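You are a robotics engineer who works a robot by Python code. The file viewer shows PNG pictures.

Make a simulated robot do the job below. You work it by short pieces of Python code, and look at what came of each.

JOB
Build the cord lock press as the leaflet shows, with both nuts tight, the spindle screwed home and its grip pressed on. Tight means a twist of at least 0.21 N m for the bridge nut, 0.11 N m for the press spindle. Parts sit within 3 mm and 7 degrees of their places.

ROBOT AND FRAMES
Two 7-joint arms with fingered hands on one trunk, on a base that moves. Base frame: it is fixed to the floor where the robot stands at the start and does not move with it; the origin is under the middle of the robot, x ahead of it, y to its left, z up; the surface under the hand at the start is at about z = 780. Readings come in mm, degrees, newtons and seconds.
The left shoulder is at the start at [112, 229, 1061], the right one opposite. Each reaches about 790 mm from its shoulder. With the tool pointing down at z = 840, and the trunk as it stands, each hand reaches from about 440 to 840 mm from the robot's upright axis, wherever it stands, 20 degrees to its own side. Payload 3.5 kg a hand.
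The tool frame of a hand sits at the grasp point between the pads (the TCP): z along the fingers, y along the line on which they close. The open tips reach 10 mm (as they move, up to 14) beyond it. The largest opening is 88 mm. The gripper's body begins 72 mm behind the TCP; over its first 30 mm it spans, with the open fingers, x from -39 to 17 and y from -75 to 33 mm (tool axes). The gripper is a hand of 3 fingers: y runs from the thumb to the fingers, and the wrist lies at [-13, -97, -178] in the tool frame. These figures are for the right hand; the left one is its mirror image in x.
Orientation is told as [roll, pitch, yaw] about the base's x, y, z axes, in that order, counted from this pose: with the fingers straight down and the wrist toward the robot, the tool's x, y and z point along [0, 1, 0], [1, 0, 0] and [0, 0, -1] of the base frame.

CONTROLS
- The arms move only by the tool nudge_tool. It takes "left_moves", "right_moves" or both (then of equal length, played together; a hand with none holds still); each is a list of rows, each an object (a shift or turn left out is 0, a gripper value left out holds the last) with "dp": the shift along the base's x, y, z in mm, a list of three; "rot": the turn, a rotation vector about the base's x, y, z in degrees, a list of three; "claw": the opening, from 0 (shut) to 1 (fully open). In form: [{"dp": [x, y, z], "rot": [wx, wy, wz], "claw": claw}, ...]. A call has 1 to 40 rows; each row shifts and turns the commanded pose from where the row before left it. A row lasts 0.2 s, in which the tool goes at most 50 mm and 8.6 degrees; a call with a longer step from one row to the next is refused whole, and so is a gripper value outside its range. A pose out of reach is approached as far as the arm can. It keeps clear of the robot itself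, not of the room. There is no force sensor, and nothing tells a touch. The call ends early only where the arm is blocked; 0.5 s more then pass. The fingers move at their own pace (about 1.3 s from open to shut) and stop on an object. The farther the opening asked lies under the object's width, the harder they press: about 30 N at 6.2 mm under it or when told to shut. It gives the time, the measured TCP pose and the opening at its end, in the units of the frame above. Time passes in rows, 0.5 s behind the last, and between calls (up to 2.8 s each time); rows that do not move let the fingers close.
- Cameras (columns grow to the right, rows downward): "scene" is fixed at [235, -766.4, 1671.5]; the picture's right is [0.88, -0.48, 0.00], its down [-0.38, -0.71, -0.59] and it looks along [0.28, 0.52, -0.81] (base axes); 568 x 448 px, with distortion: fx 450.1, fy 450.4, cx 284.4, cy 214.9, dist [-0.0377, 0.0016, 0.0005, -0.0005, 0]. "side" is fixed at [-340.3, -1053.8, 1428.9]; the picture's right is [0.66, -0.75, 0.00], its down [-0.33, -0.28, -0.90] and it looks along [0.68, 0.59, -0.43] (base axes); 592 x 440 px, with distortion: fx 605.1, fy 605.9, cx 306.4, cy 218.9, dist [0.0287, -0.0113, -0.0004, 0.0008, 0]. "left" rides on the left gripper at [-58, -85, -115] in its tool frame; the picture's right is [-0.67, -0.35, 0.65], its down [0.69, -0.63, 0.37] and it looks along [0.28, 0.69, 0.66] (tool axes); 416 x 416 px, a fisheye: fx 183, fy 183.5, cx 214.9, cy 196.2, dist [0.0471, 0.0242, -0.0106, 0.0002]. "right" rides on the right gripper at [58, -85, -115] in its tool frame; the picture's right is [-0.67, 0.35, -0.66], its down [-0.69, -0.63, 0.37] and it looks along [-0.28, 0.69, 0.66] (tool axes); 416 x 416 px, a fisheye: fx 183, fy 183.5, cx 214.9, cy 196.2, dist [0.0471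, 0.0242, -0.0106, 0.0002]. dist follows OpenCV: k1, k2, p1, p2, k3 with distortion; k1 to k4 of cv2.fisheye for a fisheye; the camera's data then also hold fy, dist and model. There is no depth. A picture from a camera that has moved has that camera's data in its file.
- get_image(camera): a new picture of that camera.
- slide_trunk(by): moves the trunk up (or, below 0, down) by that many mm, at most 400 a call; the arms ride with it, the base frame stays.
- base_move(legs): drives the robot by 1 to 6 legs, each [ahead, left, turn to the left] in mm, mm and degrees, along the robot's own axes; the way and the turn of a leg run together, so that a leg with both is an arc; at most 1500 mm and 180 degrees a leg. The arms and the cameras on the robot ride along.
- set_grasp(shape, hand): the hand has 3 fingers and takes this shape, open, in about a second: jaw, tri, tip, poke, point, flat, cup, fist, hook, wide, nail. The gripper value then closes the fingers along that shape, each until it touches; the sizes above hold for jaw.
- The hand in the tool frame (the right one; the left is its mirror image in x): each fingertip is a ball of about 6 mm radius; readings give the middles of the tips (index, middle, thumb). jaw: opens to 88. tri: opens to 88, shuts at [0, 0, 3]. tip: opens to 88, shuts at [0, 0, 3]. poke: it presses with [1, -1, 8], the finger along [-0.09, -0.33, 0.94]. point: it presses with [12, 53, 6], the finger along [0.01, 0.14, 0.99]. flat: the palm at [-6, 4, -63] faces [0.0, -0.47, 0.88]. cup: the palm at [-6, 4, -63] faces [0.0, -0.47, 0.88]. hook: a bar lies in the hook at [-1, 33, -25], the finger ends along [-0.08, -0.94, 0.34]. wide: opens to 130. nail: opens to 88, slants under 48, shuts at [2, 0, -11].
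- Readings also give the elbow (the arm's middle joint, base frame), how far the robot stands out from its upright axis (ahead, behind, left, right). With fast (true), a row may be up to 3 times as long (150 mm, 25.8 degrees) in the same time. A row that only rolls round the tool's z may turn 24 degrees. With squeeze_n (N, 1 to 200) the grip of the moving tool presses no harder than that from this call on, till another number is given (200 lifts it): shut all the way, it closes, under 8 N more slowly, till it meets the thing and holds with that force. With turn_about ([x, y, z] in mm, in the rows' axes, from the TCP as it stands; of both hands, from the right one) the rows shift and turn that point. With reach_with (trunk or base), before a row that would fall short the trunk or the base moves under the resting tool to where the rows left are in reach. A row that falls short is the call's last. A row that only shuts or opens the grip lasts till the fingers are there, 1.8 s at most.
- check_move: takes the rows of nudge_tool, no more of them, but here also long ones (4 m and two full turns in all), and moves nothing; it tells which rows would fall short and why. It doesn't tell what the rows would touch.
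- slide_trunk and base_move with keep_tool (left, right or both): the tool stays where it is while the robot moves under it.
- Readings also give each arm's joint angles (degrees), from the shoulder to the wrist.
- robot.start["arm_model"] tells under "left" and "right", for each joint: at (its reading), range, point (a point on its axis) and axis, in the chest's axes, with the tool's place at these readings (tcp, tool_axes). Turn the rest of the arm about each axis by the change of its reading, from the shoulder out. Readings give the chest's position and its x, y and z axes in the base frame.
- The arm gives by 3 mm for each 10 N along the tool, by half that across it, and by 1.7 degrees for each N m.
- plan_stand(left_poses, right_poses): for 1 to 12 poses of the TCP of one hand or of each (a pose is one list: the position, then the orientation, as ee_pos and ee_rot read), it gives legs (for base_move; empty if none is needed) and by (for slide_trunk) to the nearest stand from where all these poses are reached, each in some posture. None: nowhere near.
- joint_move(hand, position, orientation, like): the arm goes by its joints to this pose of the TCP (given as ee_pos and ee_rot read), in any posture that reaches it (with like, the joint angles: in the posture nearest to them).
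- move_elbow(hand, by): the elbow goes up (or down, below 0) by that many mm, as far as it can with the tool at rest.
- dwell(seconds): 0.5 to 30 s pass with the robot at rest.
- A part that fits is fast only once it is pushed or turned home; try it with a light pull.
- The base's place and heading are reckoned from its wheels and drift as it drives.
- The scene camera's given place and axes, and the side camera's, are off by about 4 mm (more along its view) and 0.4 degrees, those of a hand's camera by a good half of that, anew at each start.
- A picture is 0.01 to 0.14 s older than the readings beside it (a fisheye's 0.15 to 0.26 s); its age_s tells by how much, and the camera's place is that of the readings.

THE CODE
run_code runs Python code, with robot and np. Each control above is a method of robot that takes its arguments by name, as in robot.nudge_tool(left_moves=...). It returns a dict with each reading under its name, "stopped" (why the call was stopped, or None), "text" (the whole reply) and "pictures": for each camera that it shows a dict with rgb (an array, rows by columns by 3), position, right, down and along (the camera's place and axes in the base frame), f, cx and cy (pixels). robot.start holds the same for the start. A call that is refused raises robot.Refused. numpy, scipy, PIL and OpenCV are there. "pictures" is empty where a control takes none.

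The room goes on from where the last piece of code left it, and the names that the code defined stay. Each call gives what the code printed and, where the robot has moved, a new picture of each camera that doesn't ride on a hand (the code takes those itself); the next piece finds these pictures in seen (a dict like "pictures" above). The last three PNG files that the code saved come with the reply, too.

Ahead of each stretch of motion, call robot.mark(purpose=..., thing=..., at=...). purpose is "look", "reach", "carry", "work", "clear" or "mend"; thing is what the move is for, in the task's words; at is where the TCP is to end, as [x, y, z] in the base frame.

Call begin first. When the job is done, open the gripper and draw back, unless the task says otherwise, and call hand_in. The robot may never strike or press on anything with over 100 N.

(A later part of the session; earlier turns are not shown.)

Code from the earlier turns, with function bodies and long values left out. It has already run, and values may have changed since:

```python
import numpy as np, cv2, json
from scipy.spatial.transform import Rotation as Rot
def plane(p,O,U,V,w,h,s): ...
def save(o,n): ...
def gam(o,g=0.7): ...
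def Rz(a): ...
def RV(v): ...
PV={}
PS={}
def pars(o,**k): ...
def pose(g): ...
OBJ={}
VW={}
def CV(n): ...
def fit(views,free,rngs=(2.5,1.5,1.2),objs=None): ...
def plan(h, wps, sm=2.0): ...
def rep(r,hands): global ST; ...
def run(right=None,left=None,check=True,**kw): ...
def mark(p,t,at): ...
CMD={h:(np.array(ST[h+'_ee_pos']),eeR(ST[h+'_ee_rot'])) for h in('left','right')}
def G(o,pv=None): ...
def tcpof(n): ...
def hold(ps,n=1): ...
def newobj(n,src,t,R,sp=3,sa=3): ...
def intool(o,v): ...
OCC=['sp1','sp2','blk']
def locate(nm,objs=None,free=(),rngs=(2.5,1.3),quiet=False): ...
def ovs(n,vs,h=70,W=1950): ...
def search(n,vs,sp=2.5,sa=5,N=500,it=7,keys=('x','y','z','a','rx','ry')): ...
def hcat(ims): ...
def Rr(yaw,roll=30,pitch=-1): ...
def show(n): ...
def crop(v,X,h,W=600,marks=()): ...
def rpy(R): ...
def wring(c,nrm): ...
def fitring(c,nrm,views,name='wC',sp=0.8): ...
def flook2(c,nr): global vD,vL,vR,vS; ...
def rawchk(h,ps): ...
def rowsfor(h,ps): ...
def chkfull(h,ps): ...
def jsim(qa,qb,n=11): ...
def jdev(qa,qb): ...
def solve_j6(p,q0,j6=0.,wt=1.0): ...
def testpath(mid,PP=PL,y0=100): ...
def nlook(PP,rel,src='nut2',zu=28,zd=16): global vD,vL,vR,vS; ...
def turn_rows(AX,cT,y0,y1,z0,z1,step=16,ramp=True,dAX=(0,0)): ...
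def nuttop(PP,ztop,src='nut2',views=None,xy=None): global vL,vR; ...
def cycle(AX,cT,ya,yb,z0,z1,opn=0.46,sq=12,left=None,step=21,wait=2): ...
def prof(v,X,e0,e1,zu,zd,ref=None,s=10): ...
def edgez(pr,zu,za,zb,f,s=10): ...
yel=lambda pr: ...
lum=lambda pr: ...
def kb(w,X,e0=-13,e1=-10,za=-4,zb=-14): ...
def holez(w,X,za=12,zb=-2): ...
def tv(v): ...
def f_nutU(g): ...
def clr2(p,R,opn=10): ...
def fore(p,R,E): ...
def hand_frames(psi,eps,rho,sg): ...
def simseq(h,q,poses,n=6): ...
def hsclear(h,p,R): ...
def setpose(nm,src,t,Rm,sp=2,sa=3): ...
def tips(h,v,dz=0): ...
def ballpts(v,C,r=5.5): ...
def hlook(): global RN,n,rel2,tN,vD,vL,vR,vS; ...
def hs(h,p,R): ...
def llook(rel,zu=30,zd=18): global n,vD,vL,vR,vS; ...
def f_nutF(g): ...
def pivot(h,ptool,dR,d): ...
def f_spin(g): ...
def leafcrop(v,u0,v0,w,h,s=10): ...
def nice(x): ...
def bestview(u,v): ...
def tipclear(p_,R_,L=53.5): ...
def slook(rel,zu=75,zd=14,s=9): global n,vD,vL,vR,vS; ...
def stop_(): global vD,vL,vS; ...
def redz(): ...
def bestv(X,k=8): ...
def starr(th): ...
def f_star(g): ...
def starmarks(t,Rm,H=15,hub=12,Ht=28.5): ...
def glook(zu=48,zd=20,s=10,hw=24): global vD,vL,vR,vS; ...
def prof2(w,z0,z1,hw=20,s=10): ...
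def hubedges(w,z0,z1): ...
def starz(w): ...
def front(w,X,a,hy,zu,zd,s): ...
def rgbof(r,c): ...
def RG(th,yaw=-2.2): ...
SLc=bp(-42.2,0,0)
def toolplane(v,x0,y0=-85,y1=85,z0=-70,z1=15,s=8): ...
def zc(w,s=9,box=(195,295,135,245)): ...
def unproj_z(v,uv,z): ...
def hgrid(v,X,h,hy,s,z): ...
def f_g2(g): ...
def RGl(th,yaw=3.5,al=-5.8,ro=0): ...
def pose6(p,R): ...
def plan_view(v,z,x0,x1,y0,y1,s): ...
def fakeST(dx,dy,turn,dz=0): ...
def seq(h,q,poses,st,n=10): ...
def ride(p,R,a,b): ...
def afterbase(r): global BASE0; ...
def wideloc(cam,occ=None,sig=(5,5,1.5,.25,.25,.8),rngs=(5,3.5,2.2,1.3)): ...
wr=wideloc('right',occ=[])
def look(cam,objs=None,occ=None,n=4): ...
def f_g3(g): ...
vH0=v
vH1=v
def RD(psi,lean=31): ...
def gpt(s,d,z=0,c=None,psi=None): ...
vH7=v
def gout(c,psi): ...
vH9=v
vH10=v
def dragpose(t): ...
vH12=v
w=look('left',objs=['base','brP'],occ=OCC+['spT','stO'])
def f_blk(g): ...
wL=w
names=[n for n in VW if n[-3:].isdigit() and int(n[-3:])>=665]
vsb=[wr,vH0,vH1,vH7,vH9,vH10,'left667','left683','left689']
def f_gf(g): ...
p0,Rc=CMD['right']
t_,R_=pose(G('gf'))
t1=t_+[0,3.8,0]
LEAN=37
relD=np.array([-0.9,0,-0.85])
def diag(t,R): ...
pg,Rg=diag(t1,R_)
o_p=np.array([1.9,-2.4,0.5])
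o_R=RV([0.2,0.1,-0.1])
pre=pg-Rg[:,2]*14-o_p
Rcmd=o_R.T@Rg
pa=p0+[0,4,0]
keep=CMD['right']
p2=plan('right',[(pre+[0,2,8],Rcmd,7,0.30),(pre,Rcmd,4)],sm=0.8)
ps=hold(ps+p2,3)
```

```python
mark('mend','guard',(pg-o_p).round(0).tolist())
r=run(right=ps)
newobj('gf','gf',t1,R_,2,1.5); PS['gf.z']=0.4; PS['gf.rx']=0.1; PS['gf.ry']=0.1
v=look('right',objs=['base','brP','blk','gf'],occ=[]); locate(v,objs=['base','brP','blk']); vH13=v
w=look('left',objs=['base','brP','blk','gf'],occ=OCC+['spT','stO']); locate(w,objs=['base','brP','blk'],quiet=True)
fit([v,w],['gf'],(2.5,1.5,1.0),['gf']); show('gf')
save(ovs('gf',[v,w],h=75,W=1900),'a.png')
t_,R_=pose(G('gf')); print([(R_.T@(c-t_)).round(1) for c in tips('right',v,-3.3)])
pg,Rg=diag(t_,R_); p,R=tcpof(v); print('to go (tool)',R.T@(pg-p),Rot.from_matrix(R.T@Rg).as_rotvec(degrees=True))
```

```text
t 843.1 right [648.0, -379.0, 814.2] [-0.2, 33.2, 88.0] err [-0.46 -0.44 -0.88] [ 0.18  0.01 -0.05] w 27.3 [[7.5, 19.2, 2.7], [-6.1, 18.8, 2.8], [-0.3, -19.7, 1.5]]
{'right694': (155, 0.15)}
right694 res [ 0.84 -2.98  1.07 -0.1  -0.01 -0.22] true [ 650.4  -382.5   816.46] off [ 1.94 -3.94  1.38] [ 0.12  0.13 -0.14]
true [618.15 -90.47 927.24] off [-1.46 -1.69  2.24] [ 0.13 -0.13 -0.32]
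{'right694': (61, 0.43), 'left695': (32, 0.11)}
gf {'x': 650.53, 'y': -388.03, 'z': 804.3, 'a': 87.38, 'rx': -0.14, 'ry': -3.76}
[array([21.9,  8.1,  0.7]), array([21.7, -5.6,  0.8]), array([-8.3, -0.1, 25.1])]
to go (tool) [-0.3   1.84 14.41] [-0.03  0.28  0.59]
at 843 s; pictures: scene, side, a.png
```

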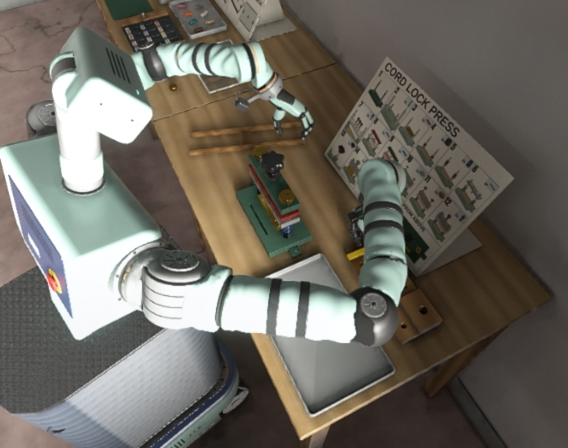

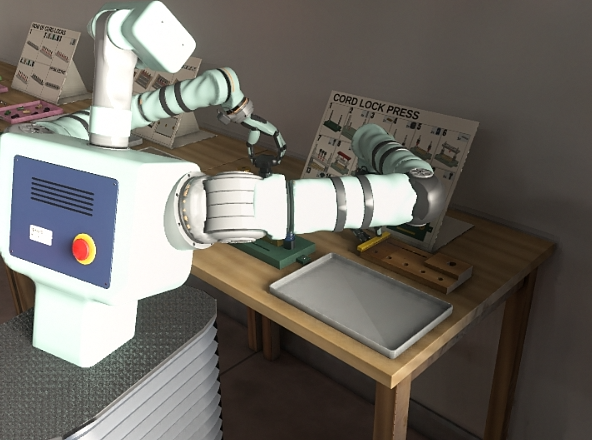

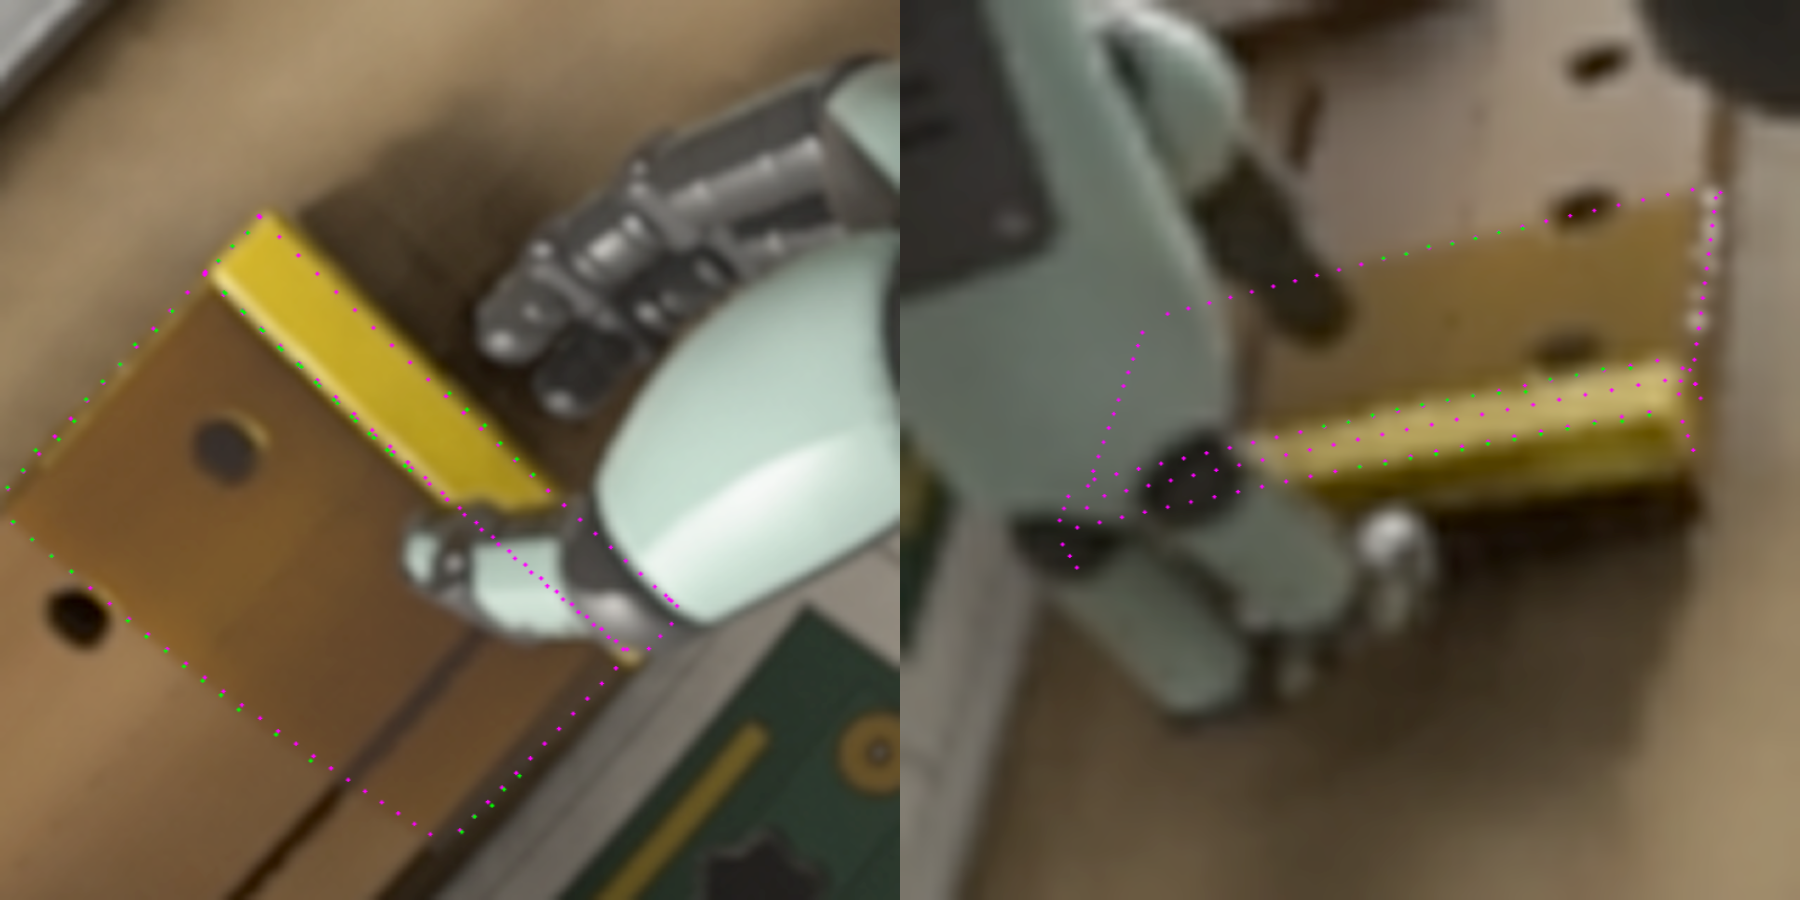

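```python
OBJ['gf0']=OBJ['gf']; newobj('gf0','gf',np.array([650.15,-391.6,804.7]),Rz(88)@RV([0,-3.8,0]),1.5,1); PS['gf0.z']=0.4; PS['gf0.rx']=0.1; PS['gf0.ry']=0.1
for u in (vH12,wL): VW[u]['objs']=['base','brP','blk','gf0']; VW[u]['meas'].pop('gf',None)
def f_gf(g):
    c=0.5
    return [('box',-g['B']/2+c,g['B']/2-c,-g['L']/2,g['L']/2,-g['W']/2+c,g['W']/2-c,dict(n=(3,24,3),bot=1)),('box',-g['H'],-g['B']/2,-g['L']/2,g['L']/2,-g['T']/2,g['T']/2,dict(n=(12,24,1)))]
OBJ['gf']=OBJ['gf0']=(f_gf,'S_gf')
PS['S_gf.B']=0.01; PS['S_gf.W']=0.01; PS['S_gf.T']=0.01
newobj('gf','gf',np.array([650.5,-387.2,804.5]),Rz(87.5)@RV([0,-3.8,0]),1.5,1); PS['gf.z']=0.4; PS['gf.rx']=0.1; PS['gf.ry']=0.1
fit([vH12,wL,v,w],['gf','gf0','S_gf'],(1.5,1.2,1.0),['gf','gf0']); show('gf'); show('gf0'); print({k:round(PV[k],2) for k in PV if k.startswith('S_gf')})
save(ovs('gf',[v,w],h=55,W=1900),'a.png')
t_,R_=pose(G('gf'))
pg,Rg=diag(t_,R_); p,R=tcpof(v); print('to go (tool)',R.T@(pg-p),Rot.from_matrix(R.T@Rg).as_rotvec(degrees=True))
```

```text
{'right692': (67, 0.42), 'left693': (55, 0.34), 'right694': (106, 0.2), 'left695': (44, 0.35)}
gf {'x': 651.29, 'y': -386.84, 'z': 805.1, 'a': 86.4, 'rx': -0.01, 'ry': -3.8}
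gf0 {'x': 650.74, 'y': -390.95, 'z': 805.28, 'a': 87.48, 'rx': -0.01, 'ry': -3.78}
{'S_gf.B': np.float64(12.0), 'S_gf.L': np.float64(99.87), 'S_gf.W': np.float64(10.0), 'S_gf.H': np.float64(57.15), 'S_gf.T': np.float64(3.0)}
to go (tool) [-1.    2.43 13.08] [-0.07  0.93  1.33]
at 843 s; pictures: a.png
```

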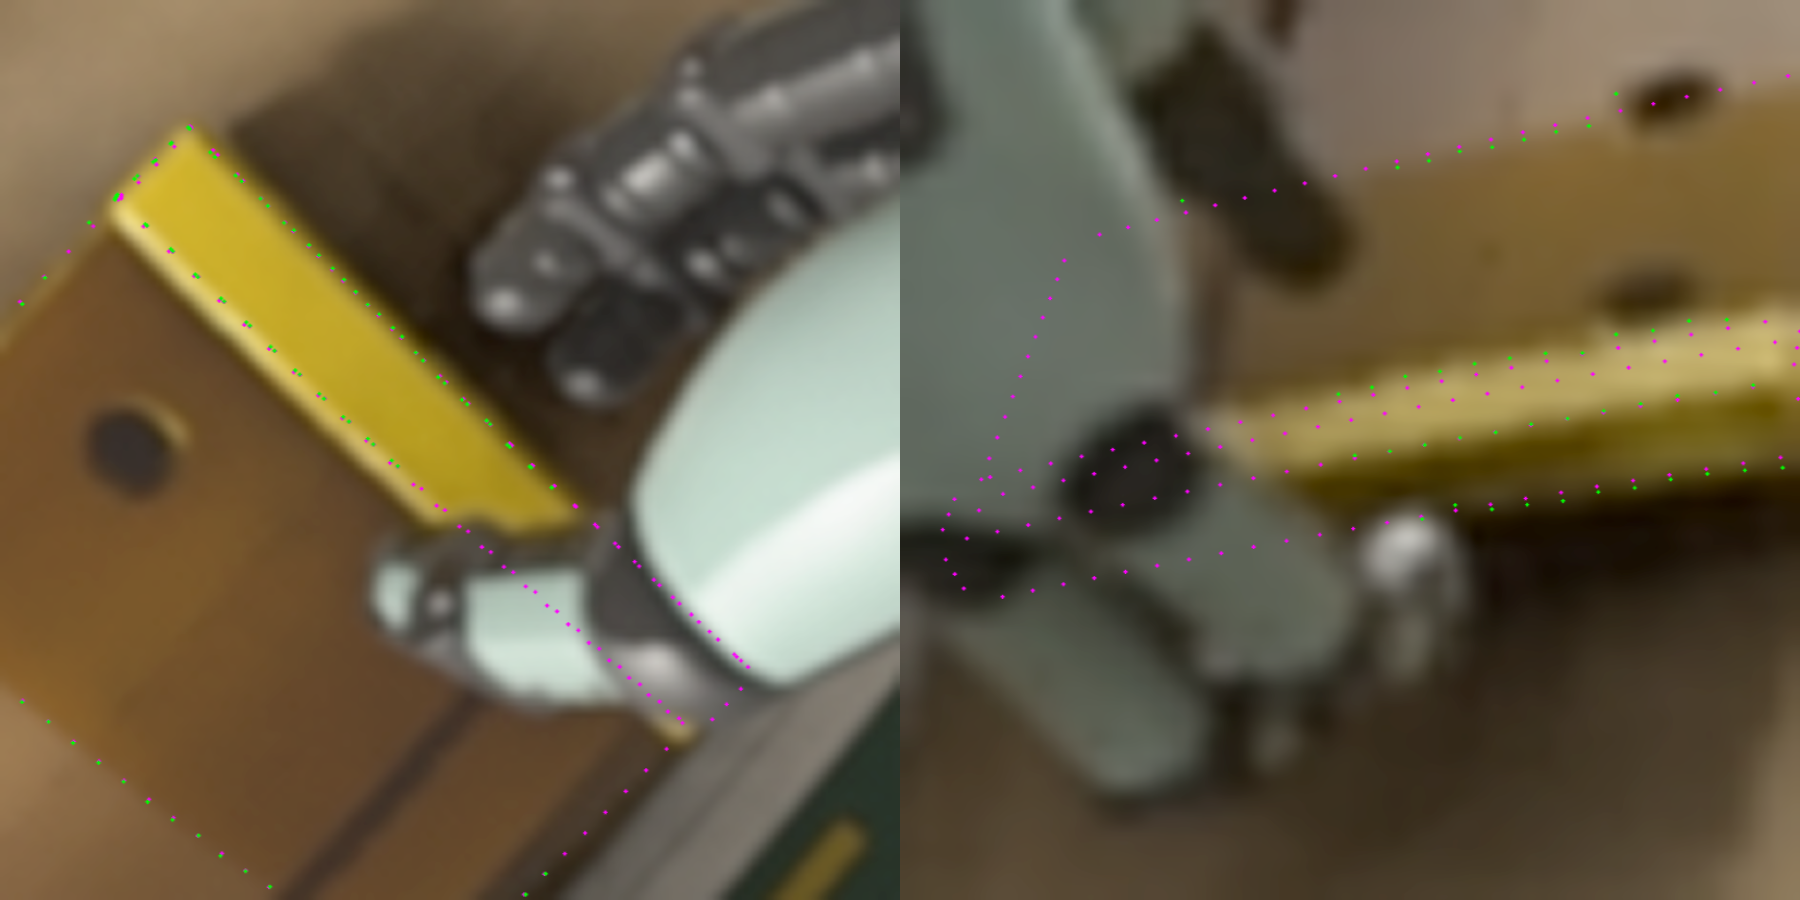

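```python
tG=np.array([651.2,-387.2,804.8]); RGf=Rz(86.7)@RV([0,-3.8,0])
pg,Rg=diag(tG,RGf); p,R=tcpof(v); p0,Rc=CMD['right']
dp=pg-p+Rg[:,2]*0.3; R1=Rg@R.T@Rc; print(dp)
lat=dp-Rg[:,2]*(dp@Rg[:,2])
ps=[[p0+lat+(dp-lat)*f,R1,None] for f in (0.25,0.6,0.88,1.0)]
r=run(right=hold(ps,2))
newobj('gf','gf',tG,RGf,0.5,0.3)
v=look('right',objs=['base','brP','blk','gf'],occ=[]); locate(v,objs=['base','brP','blk','gf']); vH14=v
w=look('left',objs=['base','brP','blk','gf'],occ=OCC+['spT','stO']); locate(w,objs=['base','brP','blk'],quiet=True)
vD=look('side',n=8)
C=tips('right',v,-3.3); print([(RGf.T@(c-tG)).round(1) for c in C])
p,R=tcpof(v); print('to go (tool)',R.T@(pg-p),Rot.from_matrix(R.T@Rg).as_rotvec(degrees=True))
def gout2(t,R):
    L=np.linspace(-49.8,49.8,25)
    return np.array([t+R@[x,s,z] for s in L for x,z in ((6,5),(-6,5),(6,-5),(-57,1.5))]+[t+R@[x,s,1.5] for s in (-49.8,49.8) for x in np.linspace(-57,-6,11)])
save(hcat([crop(u,tG,42,640,marks=[gout2(tG,RGf),ballpts(u,C,5.2)]) for u in (v,w,vD)]),'b.png')
```

```text
[  0.74  -5.7  -12.82]
t 844.4 right [649.2, -385.6, 802.8] [0.0, 33.2, 87.1] err [-0.01 -1.34  0.54] [0.12 0.13 0.26] w 27.3 [[7.5, 19.2, 2.7], [-6.1, 18.8, 2.8], [-0.3, -19.7, 1.5]]
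{'right696': (194, 0.36)}
right696 res [ 0.64 -1.23  0.61 -0.16 -0.03 -0.22] true [ 651.75 -387.07  804.32] off [ 2.54 -2.81  2.05] [0.02 0.12 0.16]
true [618.25 -90.59 927.14] off [-1.36 -1.81  2.14] [ 0.12 -0.13 -0.32]
[array([ 15.8,   7. , -11.6]), array([ 15.5,  -6.6, -11.4]), array([-14.5,  -0.9,  12.8])]
to go (tool) [ 0.54 -0.61  0.9 ] [-0.1   0.17  0.24]
at 844 s; pictures: scene, side, b.png
```

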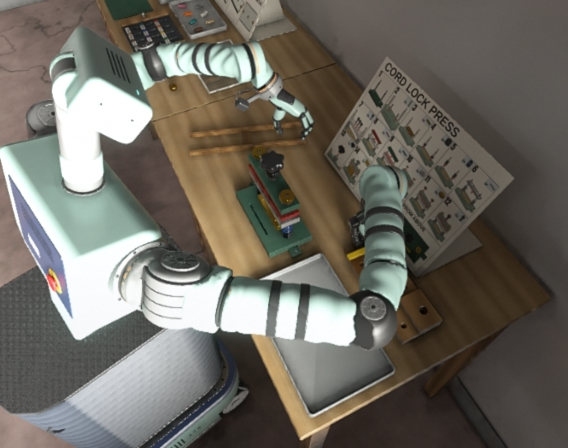

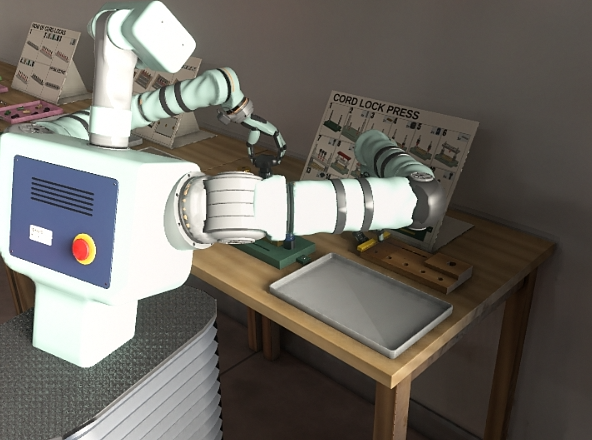

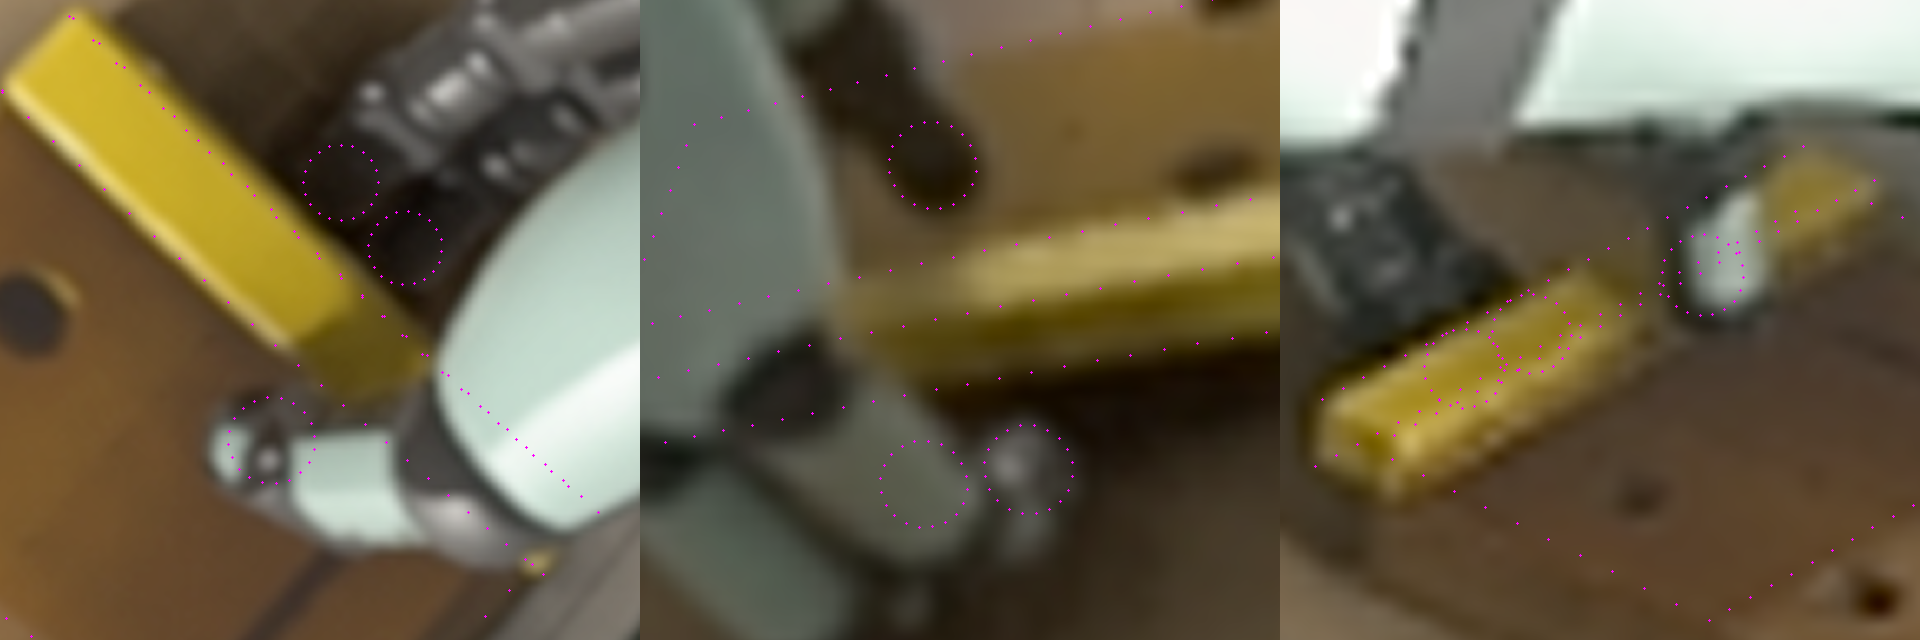

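```python
p0,Rc=CMD['right']; p1=p0+Rg@np.array([0.3,-0.4,0.9])
r=run(right=[[p1,Rc,None],[p1,Rc,None],[p1,Rc,0.0],[p1,Rc,None],[p1,Rc,None]],squeeze_n=6)
v=look('right',objs=['base','brP','blk'],occ=[]); locate(v,objs=['base','brP','blk']); vH15=v
w=look('left',objs=['base','brP','blk'],occ=OCC+['spT','stO']); locate(w,objs=['base','brP','blk'],quiet=True)
vD=look('side',n=8)
C=tips('right',v,-3.3); print([(RGf.T@(c-tG)).round(1) for c in C])
save(hcat([crop(u,tG,62,640,marks=[gout2(tG,RGf),ballpts(u,C,5.2)]) for u in (v,w,vD)]),'b.png')
```

```text
t 846.4 right [647.2, -385.6, 801.6] [-0.1, 33.3, 87.1] err [-1.66 -0.53 -0.13] [0.01 0.05 0.32] w 11.1 [[8.3, 12.3, 2.1], [-6.4, 11.5, 2.7], [0.0, -13.1, 3.1]]
{'right699': (152, 0.21)}
right699 res [ 1.7  -2.78  1.11 -0.1  -0.02 -0.24] true [ 651.39 -389.22  803.63] off [ 2.54 -4.15  1.9 ] [-0.06  0.09  0.17]
true [618.1  -90.57 927.15] off [-1.51 -1.8   2.15] [ 0.11 -0.15 -0.32]
[array([ 8.4,  8. , -7.5]), array([ 7.5, -6.7, -7.5]), array([-12.4,  -0.4,   7. ])]
at 846 s; pictures: scene, side, b.png
```

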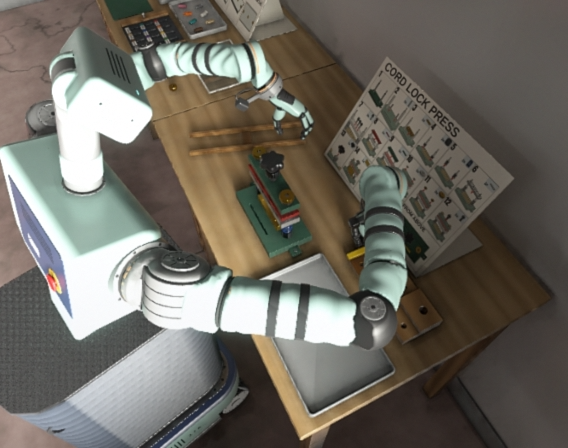

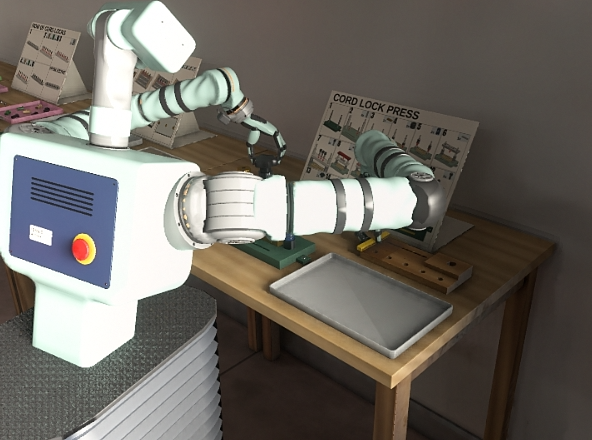

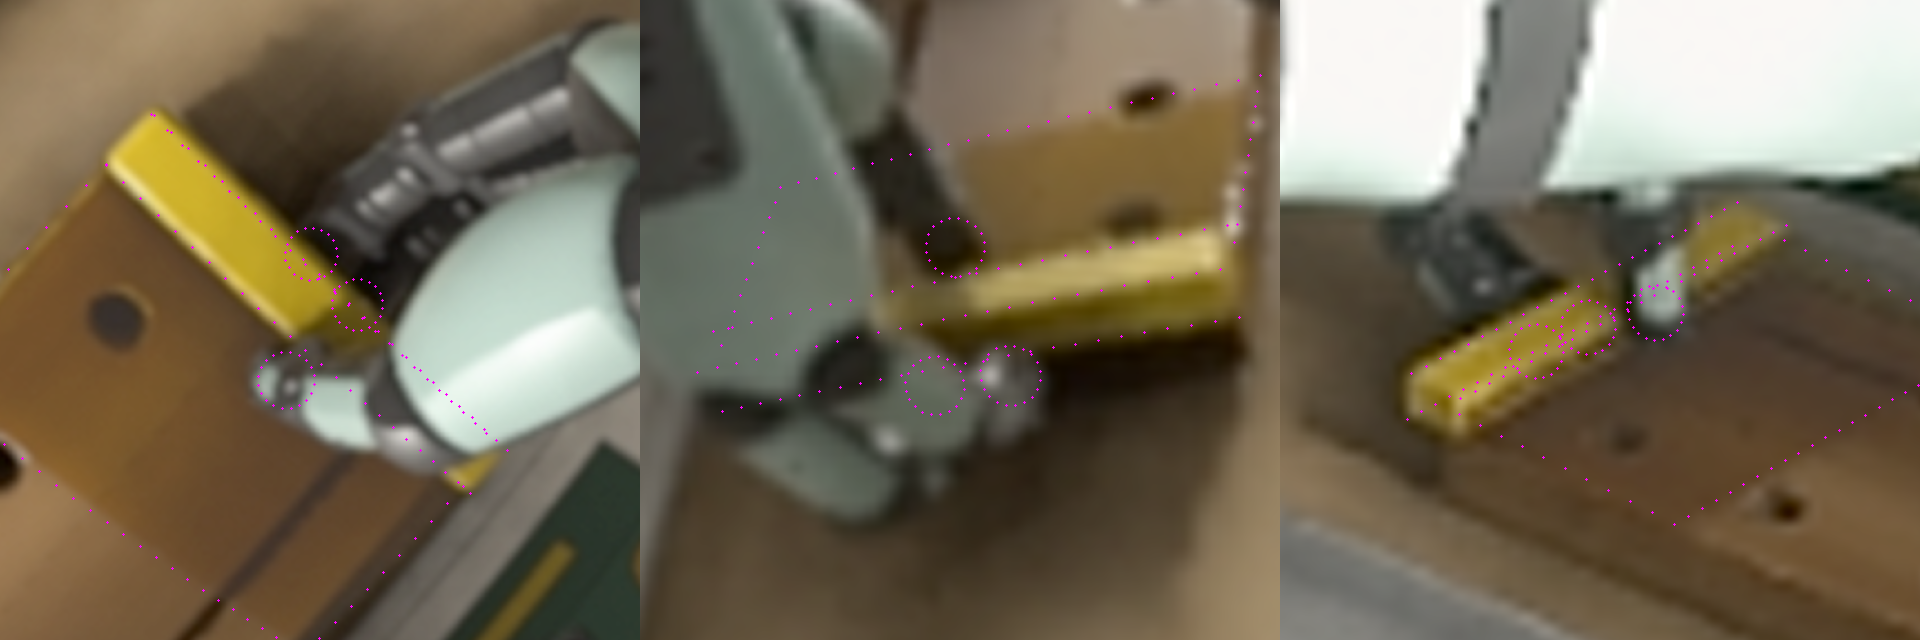

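```python
p0,Rc=CMD['right']
mark('carry','guard',(SLc+[0,0,44]).round(0).tolist())
r=run(right=hold([[p0+[0,0,2],Rc,None],[p0+[0,0,5],Rc,None],[p0+[0,0,8],Rc,None]],2))
v=look('right',objs=['base','brP','blk'],occ=[]); locate(v,objs=['base','brP','blk']); vH16=v
w1=look('left',objs=['base','brP','blk'],occ=OCC+['spT','stO']); locate(w1,objs=['base','brP','blk'],quiet=True)
r=robot.dwell(seconds=3); rep(r,['right'])
v=look('right',objs=['base','brP','blk'],occ=[]); locate(v,objs=['base','brP','blk']); vH17=v
w2=look('left',objs=['base','brP','blk'],occ=OCC+['spT','stO']); locate(w2,objs=['base','brP','blk'],quiet=True)
bx=(150,290,100,240)
A,B_,C_=zc(vH15,4.5,bx),zc(vH16,4.5,bx),zc(vH17,4.5,bx)
top=np.hstack([A,B_,C_]); bot=np.hstack([128+3*(B_-A),128+3*(C_-B_),128+0*A])
save(np.clip(np.vstack([top*1.3,bot]),0,255).astype(np.uint8),'a.png')
vD=look('side',n=8)
save(hcat([crop(u,tG+[0,0,8],62,640,marks=[gout2(tG+[0,0,8],RGf)]) for u in (w1,w2,vD)]),'b.png')
```

```text
t 847.8 right [647.7, -385.4, 810.2] [0.0, 33.2, 87.1] err [-1.16 -0.33  0.47] [0.12 0.13 0.26] w 8.1 [[7.3, 10.1, 3.5], [-7.9, 9.4, 3.8], [-0.6, -11.4, 2.9]]
{'right702': (154, 0.17)}
right702 res [ 1.17 -2.46  0.43 -0.16  0.04 -0.24] true [ 651.05 -388.59  811.6 ] off [ 2.19 -3.52  1.87] [-0.02  0.16  0.16]
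true [618.17 -90.52 927.1 ] off [-1.44 -1.75  2.1 ] [ 0.1  -0.12 -0.32]
t 850.8 right [647.7, -385.3, 810.2] [0.0, 33.2, 87.1] err [-1.16 -0.23  0.47] [0.12 0.13 0.26] w 7.5 [[7.3, 10.1, 3.5], [-7.9, 9.4, 3.8], [-0.6, -11.4, 2.9]]
{'right704': (162, 0.17)}
right704 res [ 1.17 -2.57  0.53 -0.14  0.04 -0.22] true [ 651.1  -388.61  811.7 ] off [ 2.24 -3.54  1.97] [-0.01  0.17  0.18]
true [618.17 -90.48 927.15] off [-1.43 -1.71  2.15] [ 0.1  -0.12 -0.33]
at 851 s; pictures: scene, side, a.png, b.png
```

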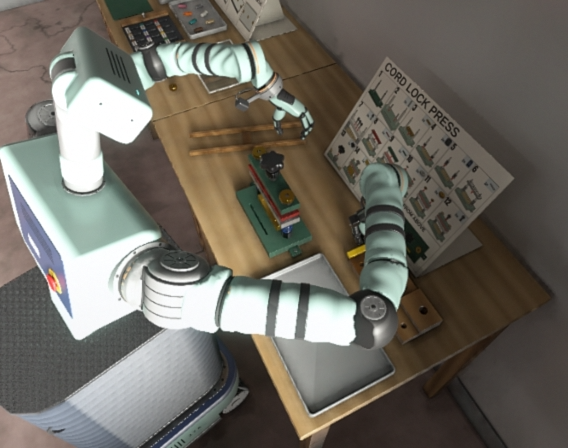

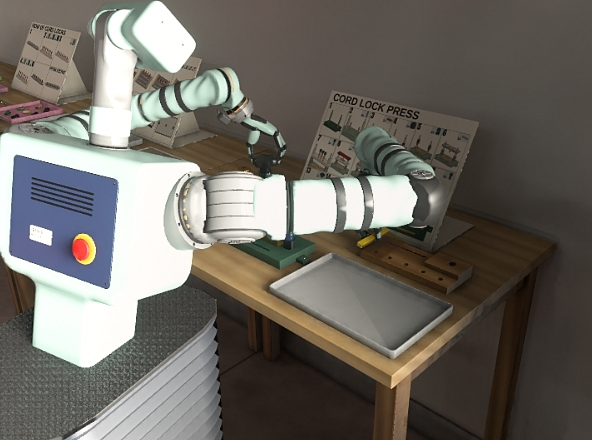

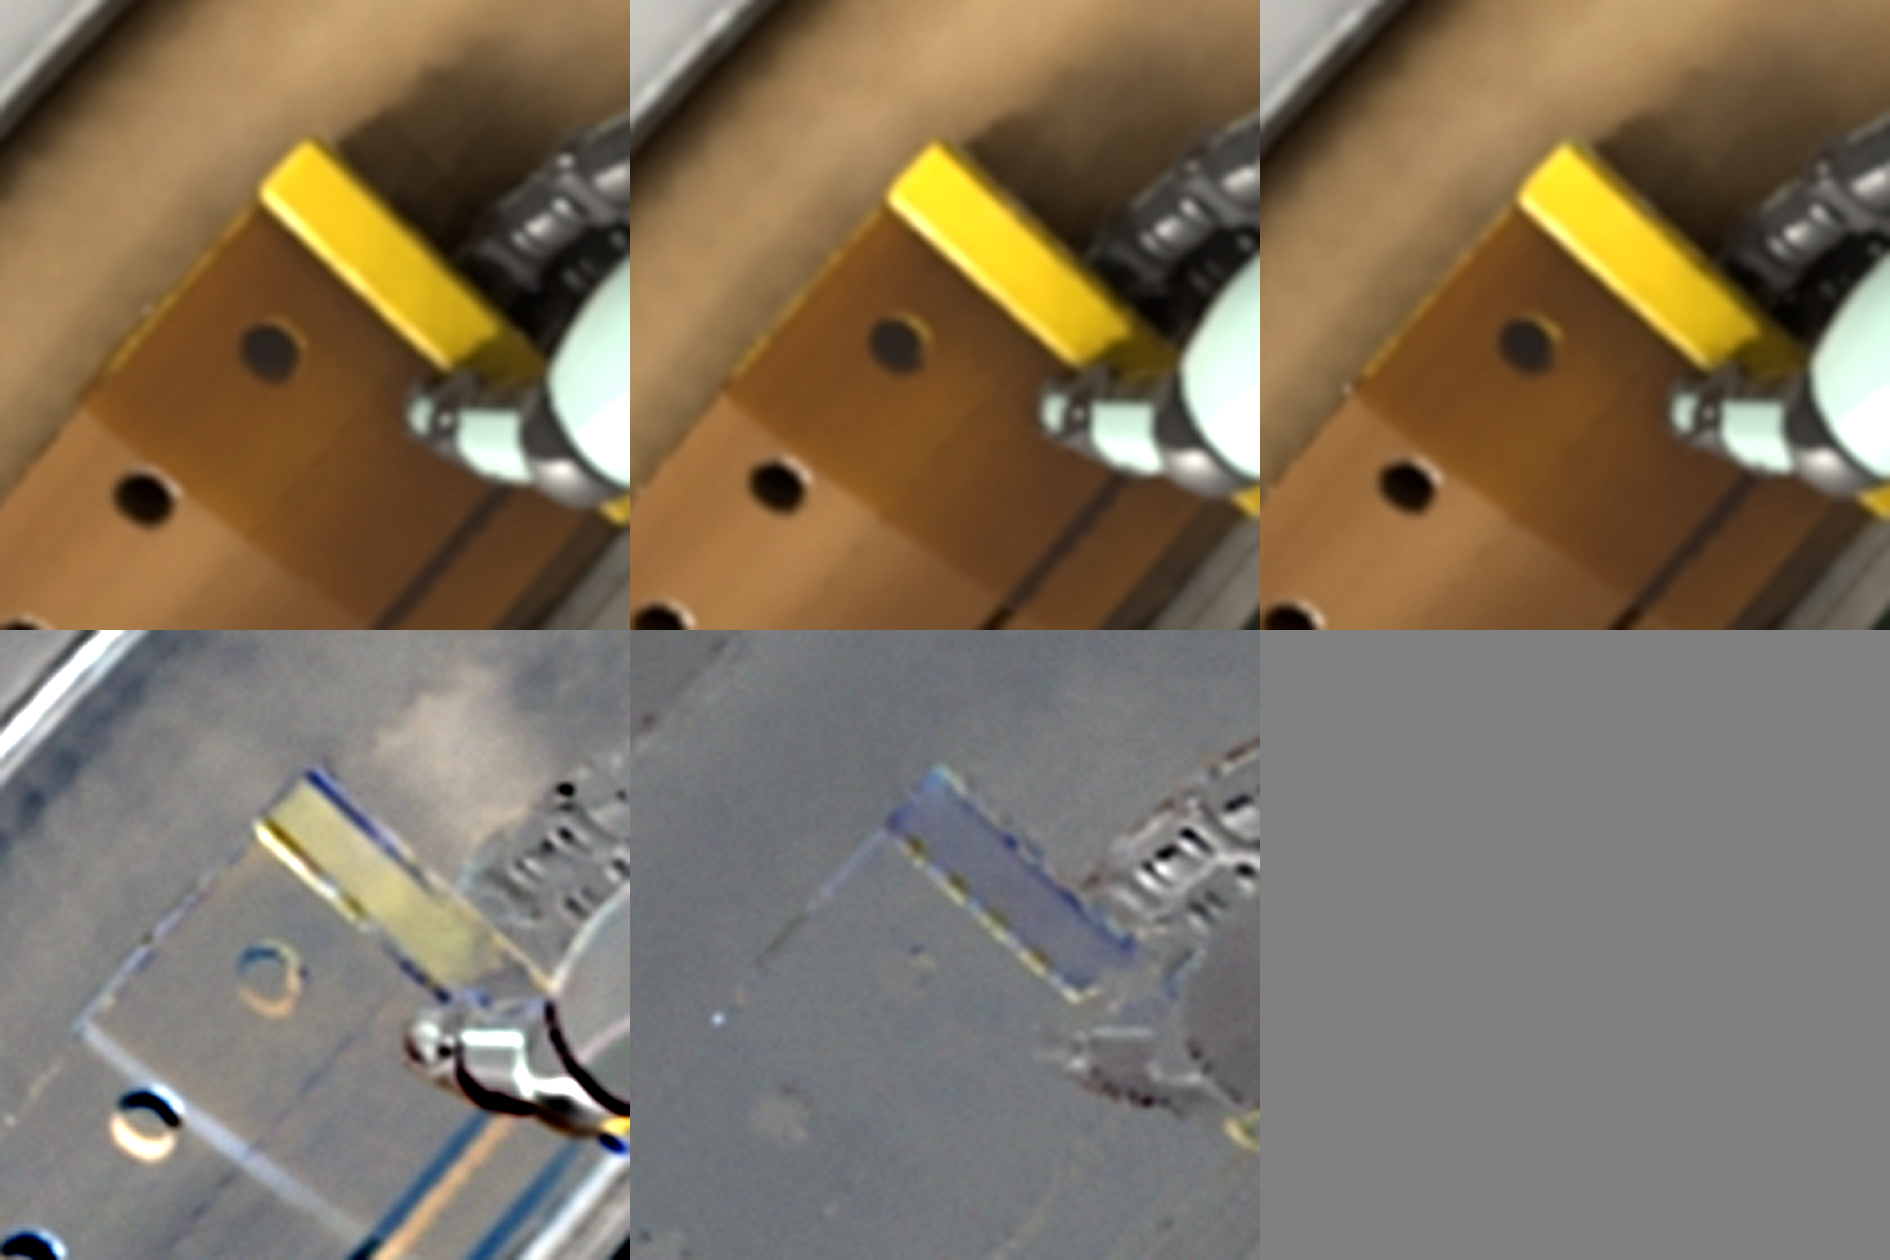

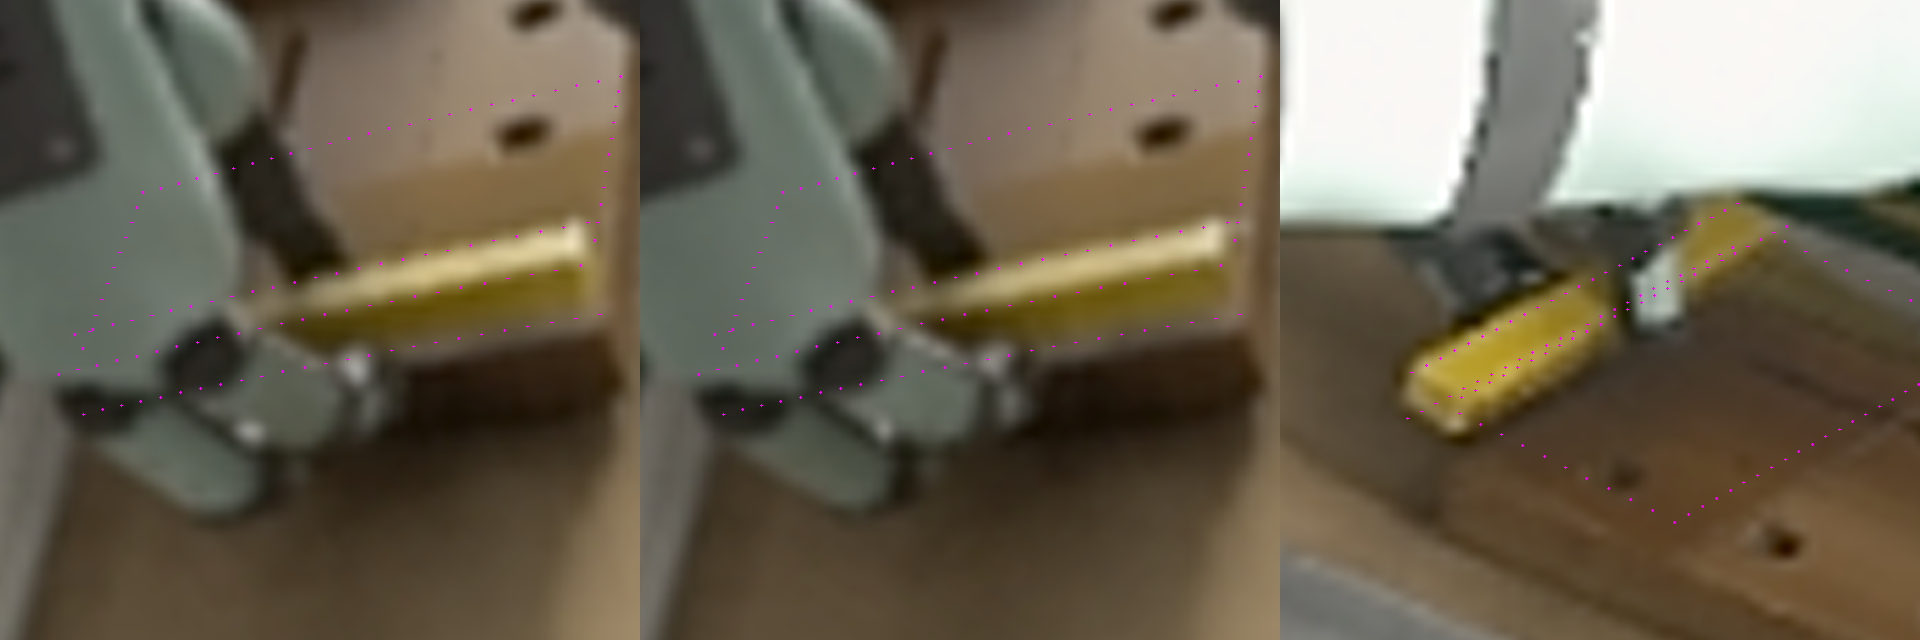

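```python
newobj('gf','gf',tG+[0,-1,8],Rz(87.5)@RV([0,-12,0]),1.5,2); PS['gf.rx']=0.6; PS['gf.a']=1
for u in (vH17,w2,vD): VW[u]['objs']=[o for o in VW[u]['objs'] if o!='gf']+['gf']
search('gf',[vH17,w2],sp=1.5,sa=2); fit([vH17,w2],['gf'],(1.5,1.2,1.0),['gf']); show('gf')
t_,R_=pose(G('gf')); print('tip z',(t_+R_@[-57,0,-1.5])[2])
print([(R_.T@(c-t_)).round(1) for c in tips('right',vH17,-3.3)])
rel=intool('gf',vH17); print(rel[0],np.degrees(np.arccos(-rel[1][2,0])))
save(ovs('gf',[vH17,w2,vD],h=70),'a.png')
```

```text
{'right704': (78, 0.22), 'left705': (24, 0.11)}
gf {'x': 652.62, 'y': -384.48, 'z': 809.8, 'a': 88.09, 'rx': -0.51, 'ry': -9.79}
tip z 798.6304120652808
[array([ 3.6,  8.6, -4.4]), array([ 2.6, -6.6, -4.2]), array([-11.9,   0.9,  10.7])]
[-1.31  4.56 -0.73] 46.88560025735373
at 851 s; pictures: a.png
```

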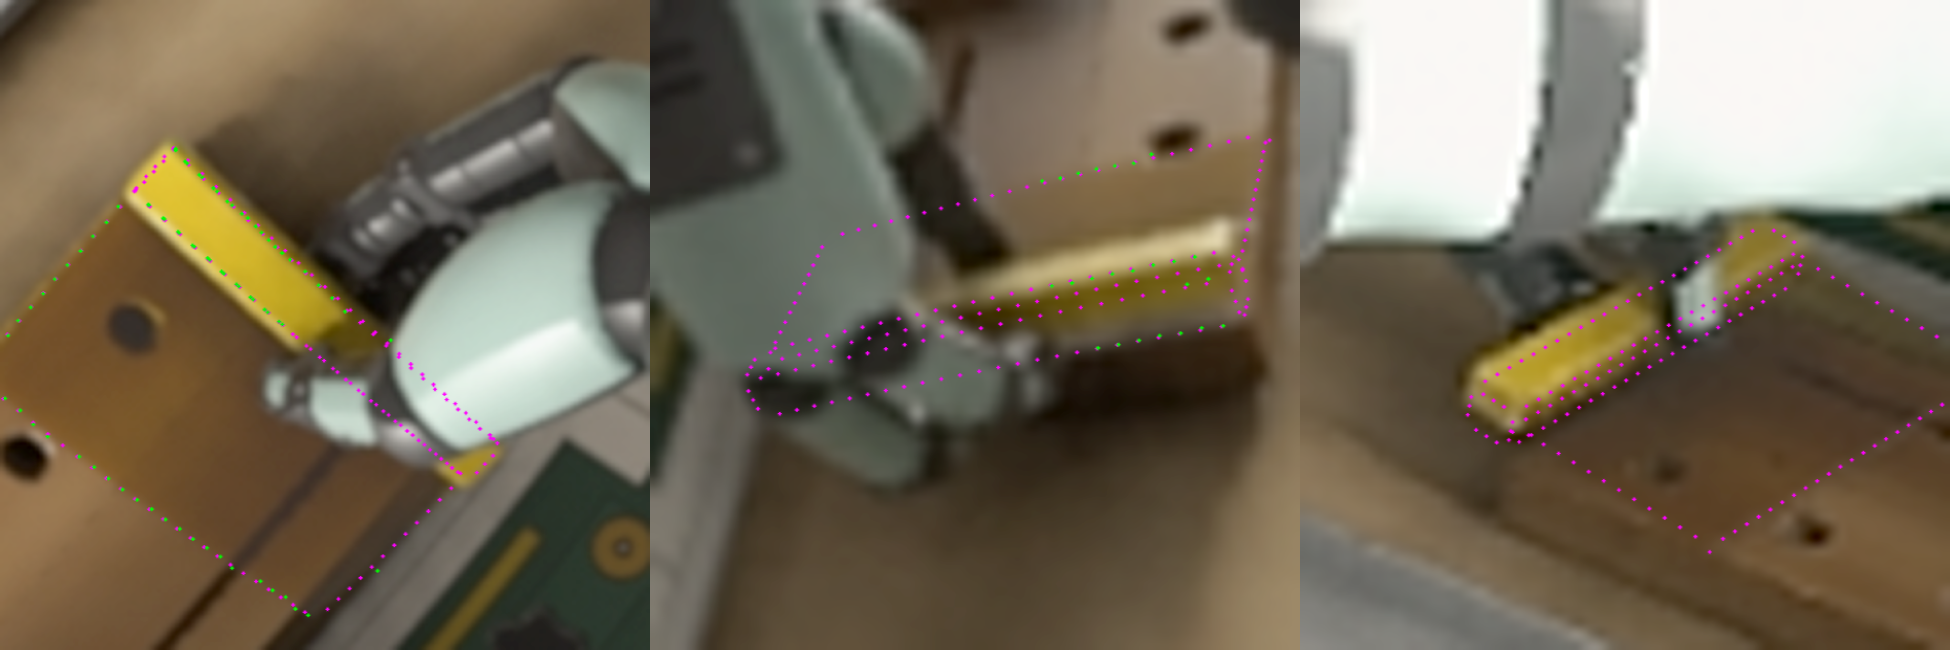

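```python
newobj('gf','gf',np.array([651.8,-388.2,814.2]),Rz(88)@RV([0,-13.3,0]),1.0,1.5); PS['gf.rx']=0.8; PS['gf.a']=1
fit([vH17,w2,vD],['gf'],(1.0,0.8,0.8),['gf']); show('gf')
t_,R_=pose(G('gf')); print('tip z',(t_+R_@[-57,0,-1.5])[2])
print([(R_.T@(c-t_)).round(1) for c in tips('right',vH17,-3.3)])
rel=intool('gf',vH17); print(rel[0],np.degrees(np.arccos(-rel[1][2,0])))
save(ovs('gf',[vH17,w2,vD],h=70),'a.png')
# finger profile, seen from the side camera and left camera
p,R=tcpof(vH17)
def toolplane2(u,p,R,x0,y0=-50,y1=70,z0=-85,z1=20,s=7):
    q=CV(u); o=plane(q,p+R@[x0,y0,z0],R@[0,1,0],R@[0,0,1],y1-y0,z1-z0,s); o=gam(np.clip(o.astype(float)*255/np.percentile(o,99.5),0,255),.6).copy()
    for y in range(y0,y1+1,10):
        for z in range(-80,z1,10): cv2.circle(o,(int((y-y0)*s),int((z-z0)*s)),2 if (y and z) else 4,(0,255,0),-1)
    return o
save(np.hstack([toolplane2(vH17,p,R,7),toolplane2(vD,p,R,7)]),'b.png')
```

```text
{'right704': (25, 0.17), 'left705': (29, 0.1), 'side706': (67, 0.37)}
gf {'x': 652.19, 'y': -387.71, 'z': 813.26, 'a': 88.39, 'rx': -0.81, 'ry': -11.62}
tip z 800.3095538004933
[array([ 6. ,  8.3, -8.5]), array([ 4.9, -6.9, -8.4]), array([-9. ,  0.6,  7. ])]
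[-1.04 -0.06 -1.83] 45.060585411387684
at 851 s; pictures: a.png, b.png
```

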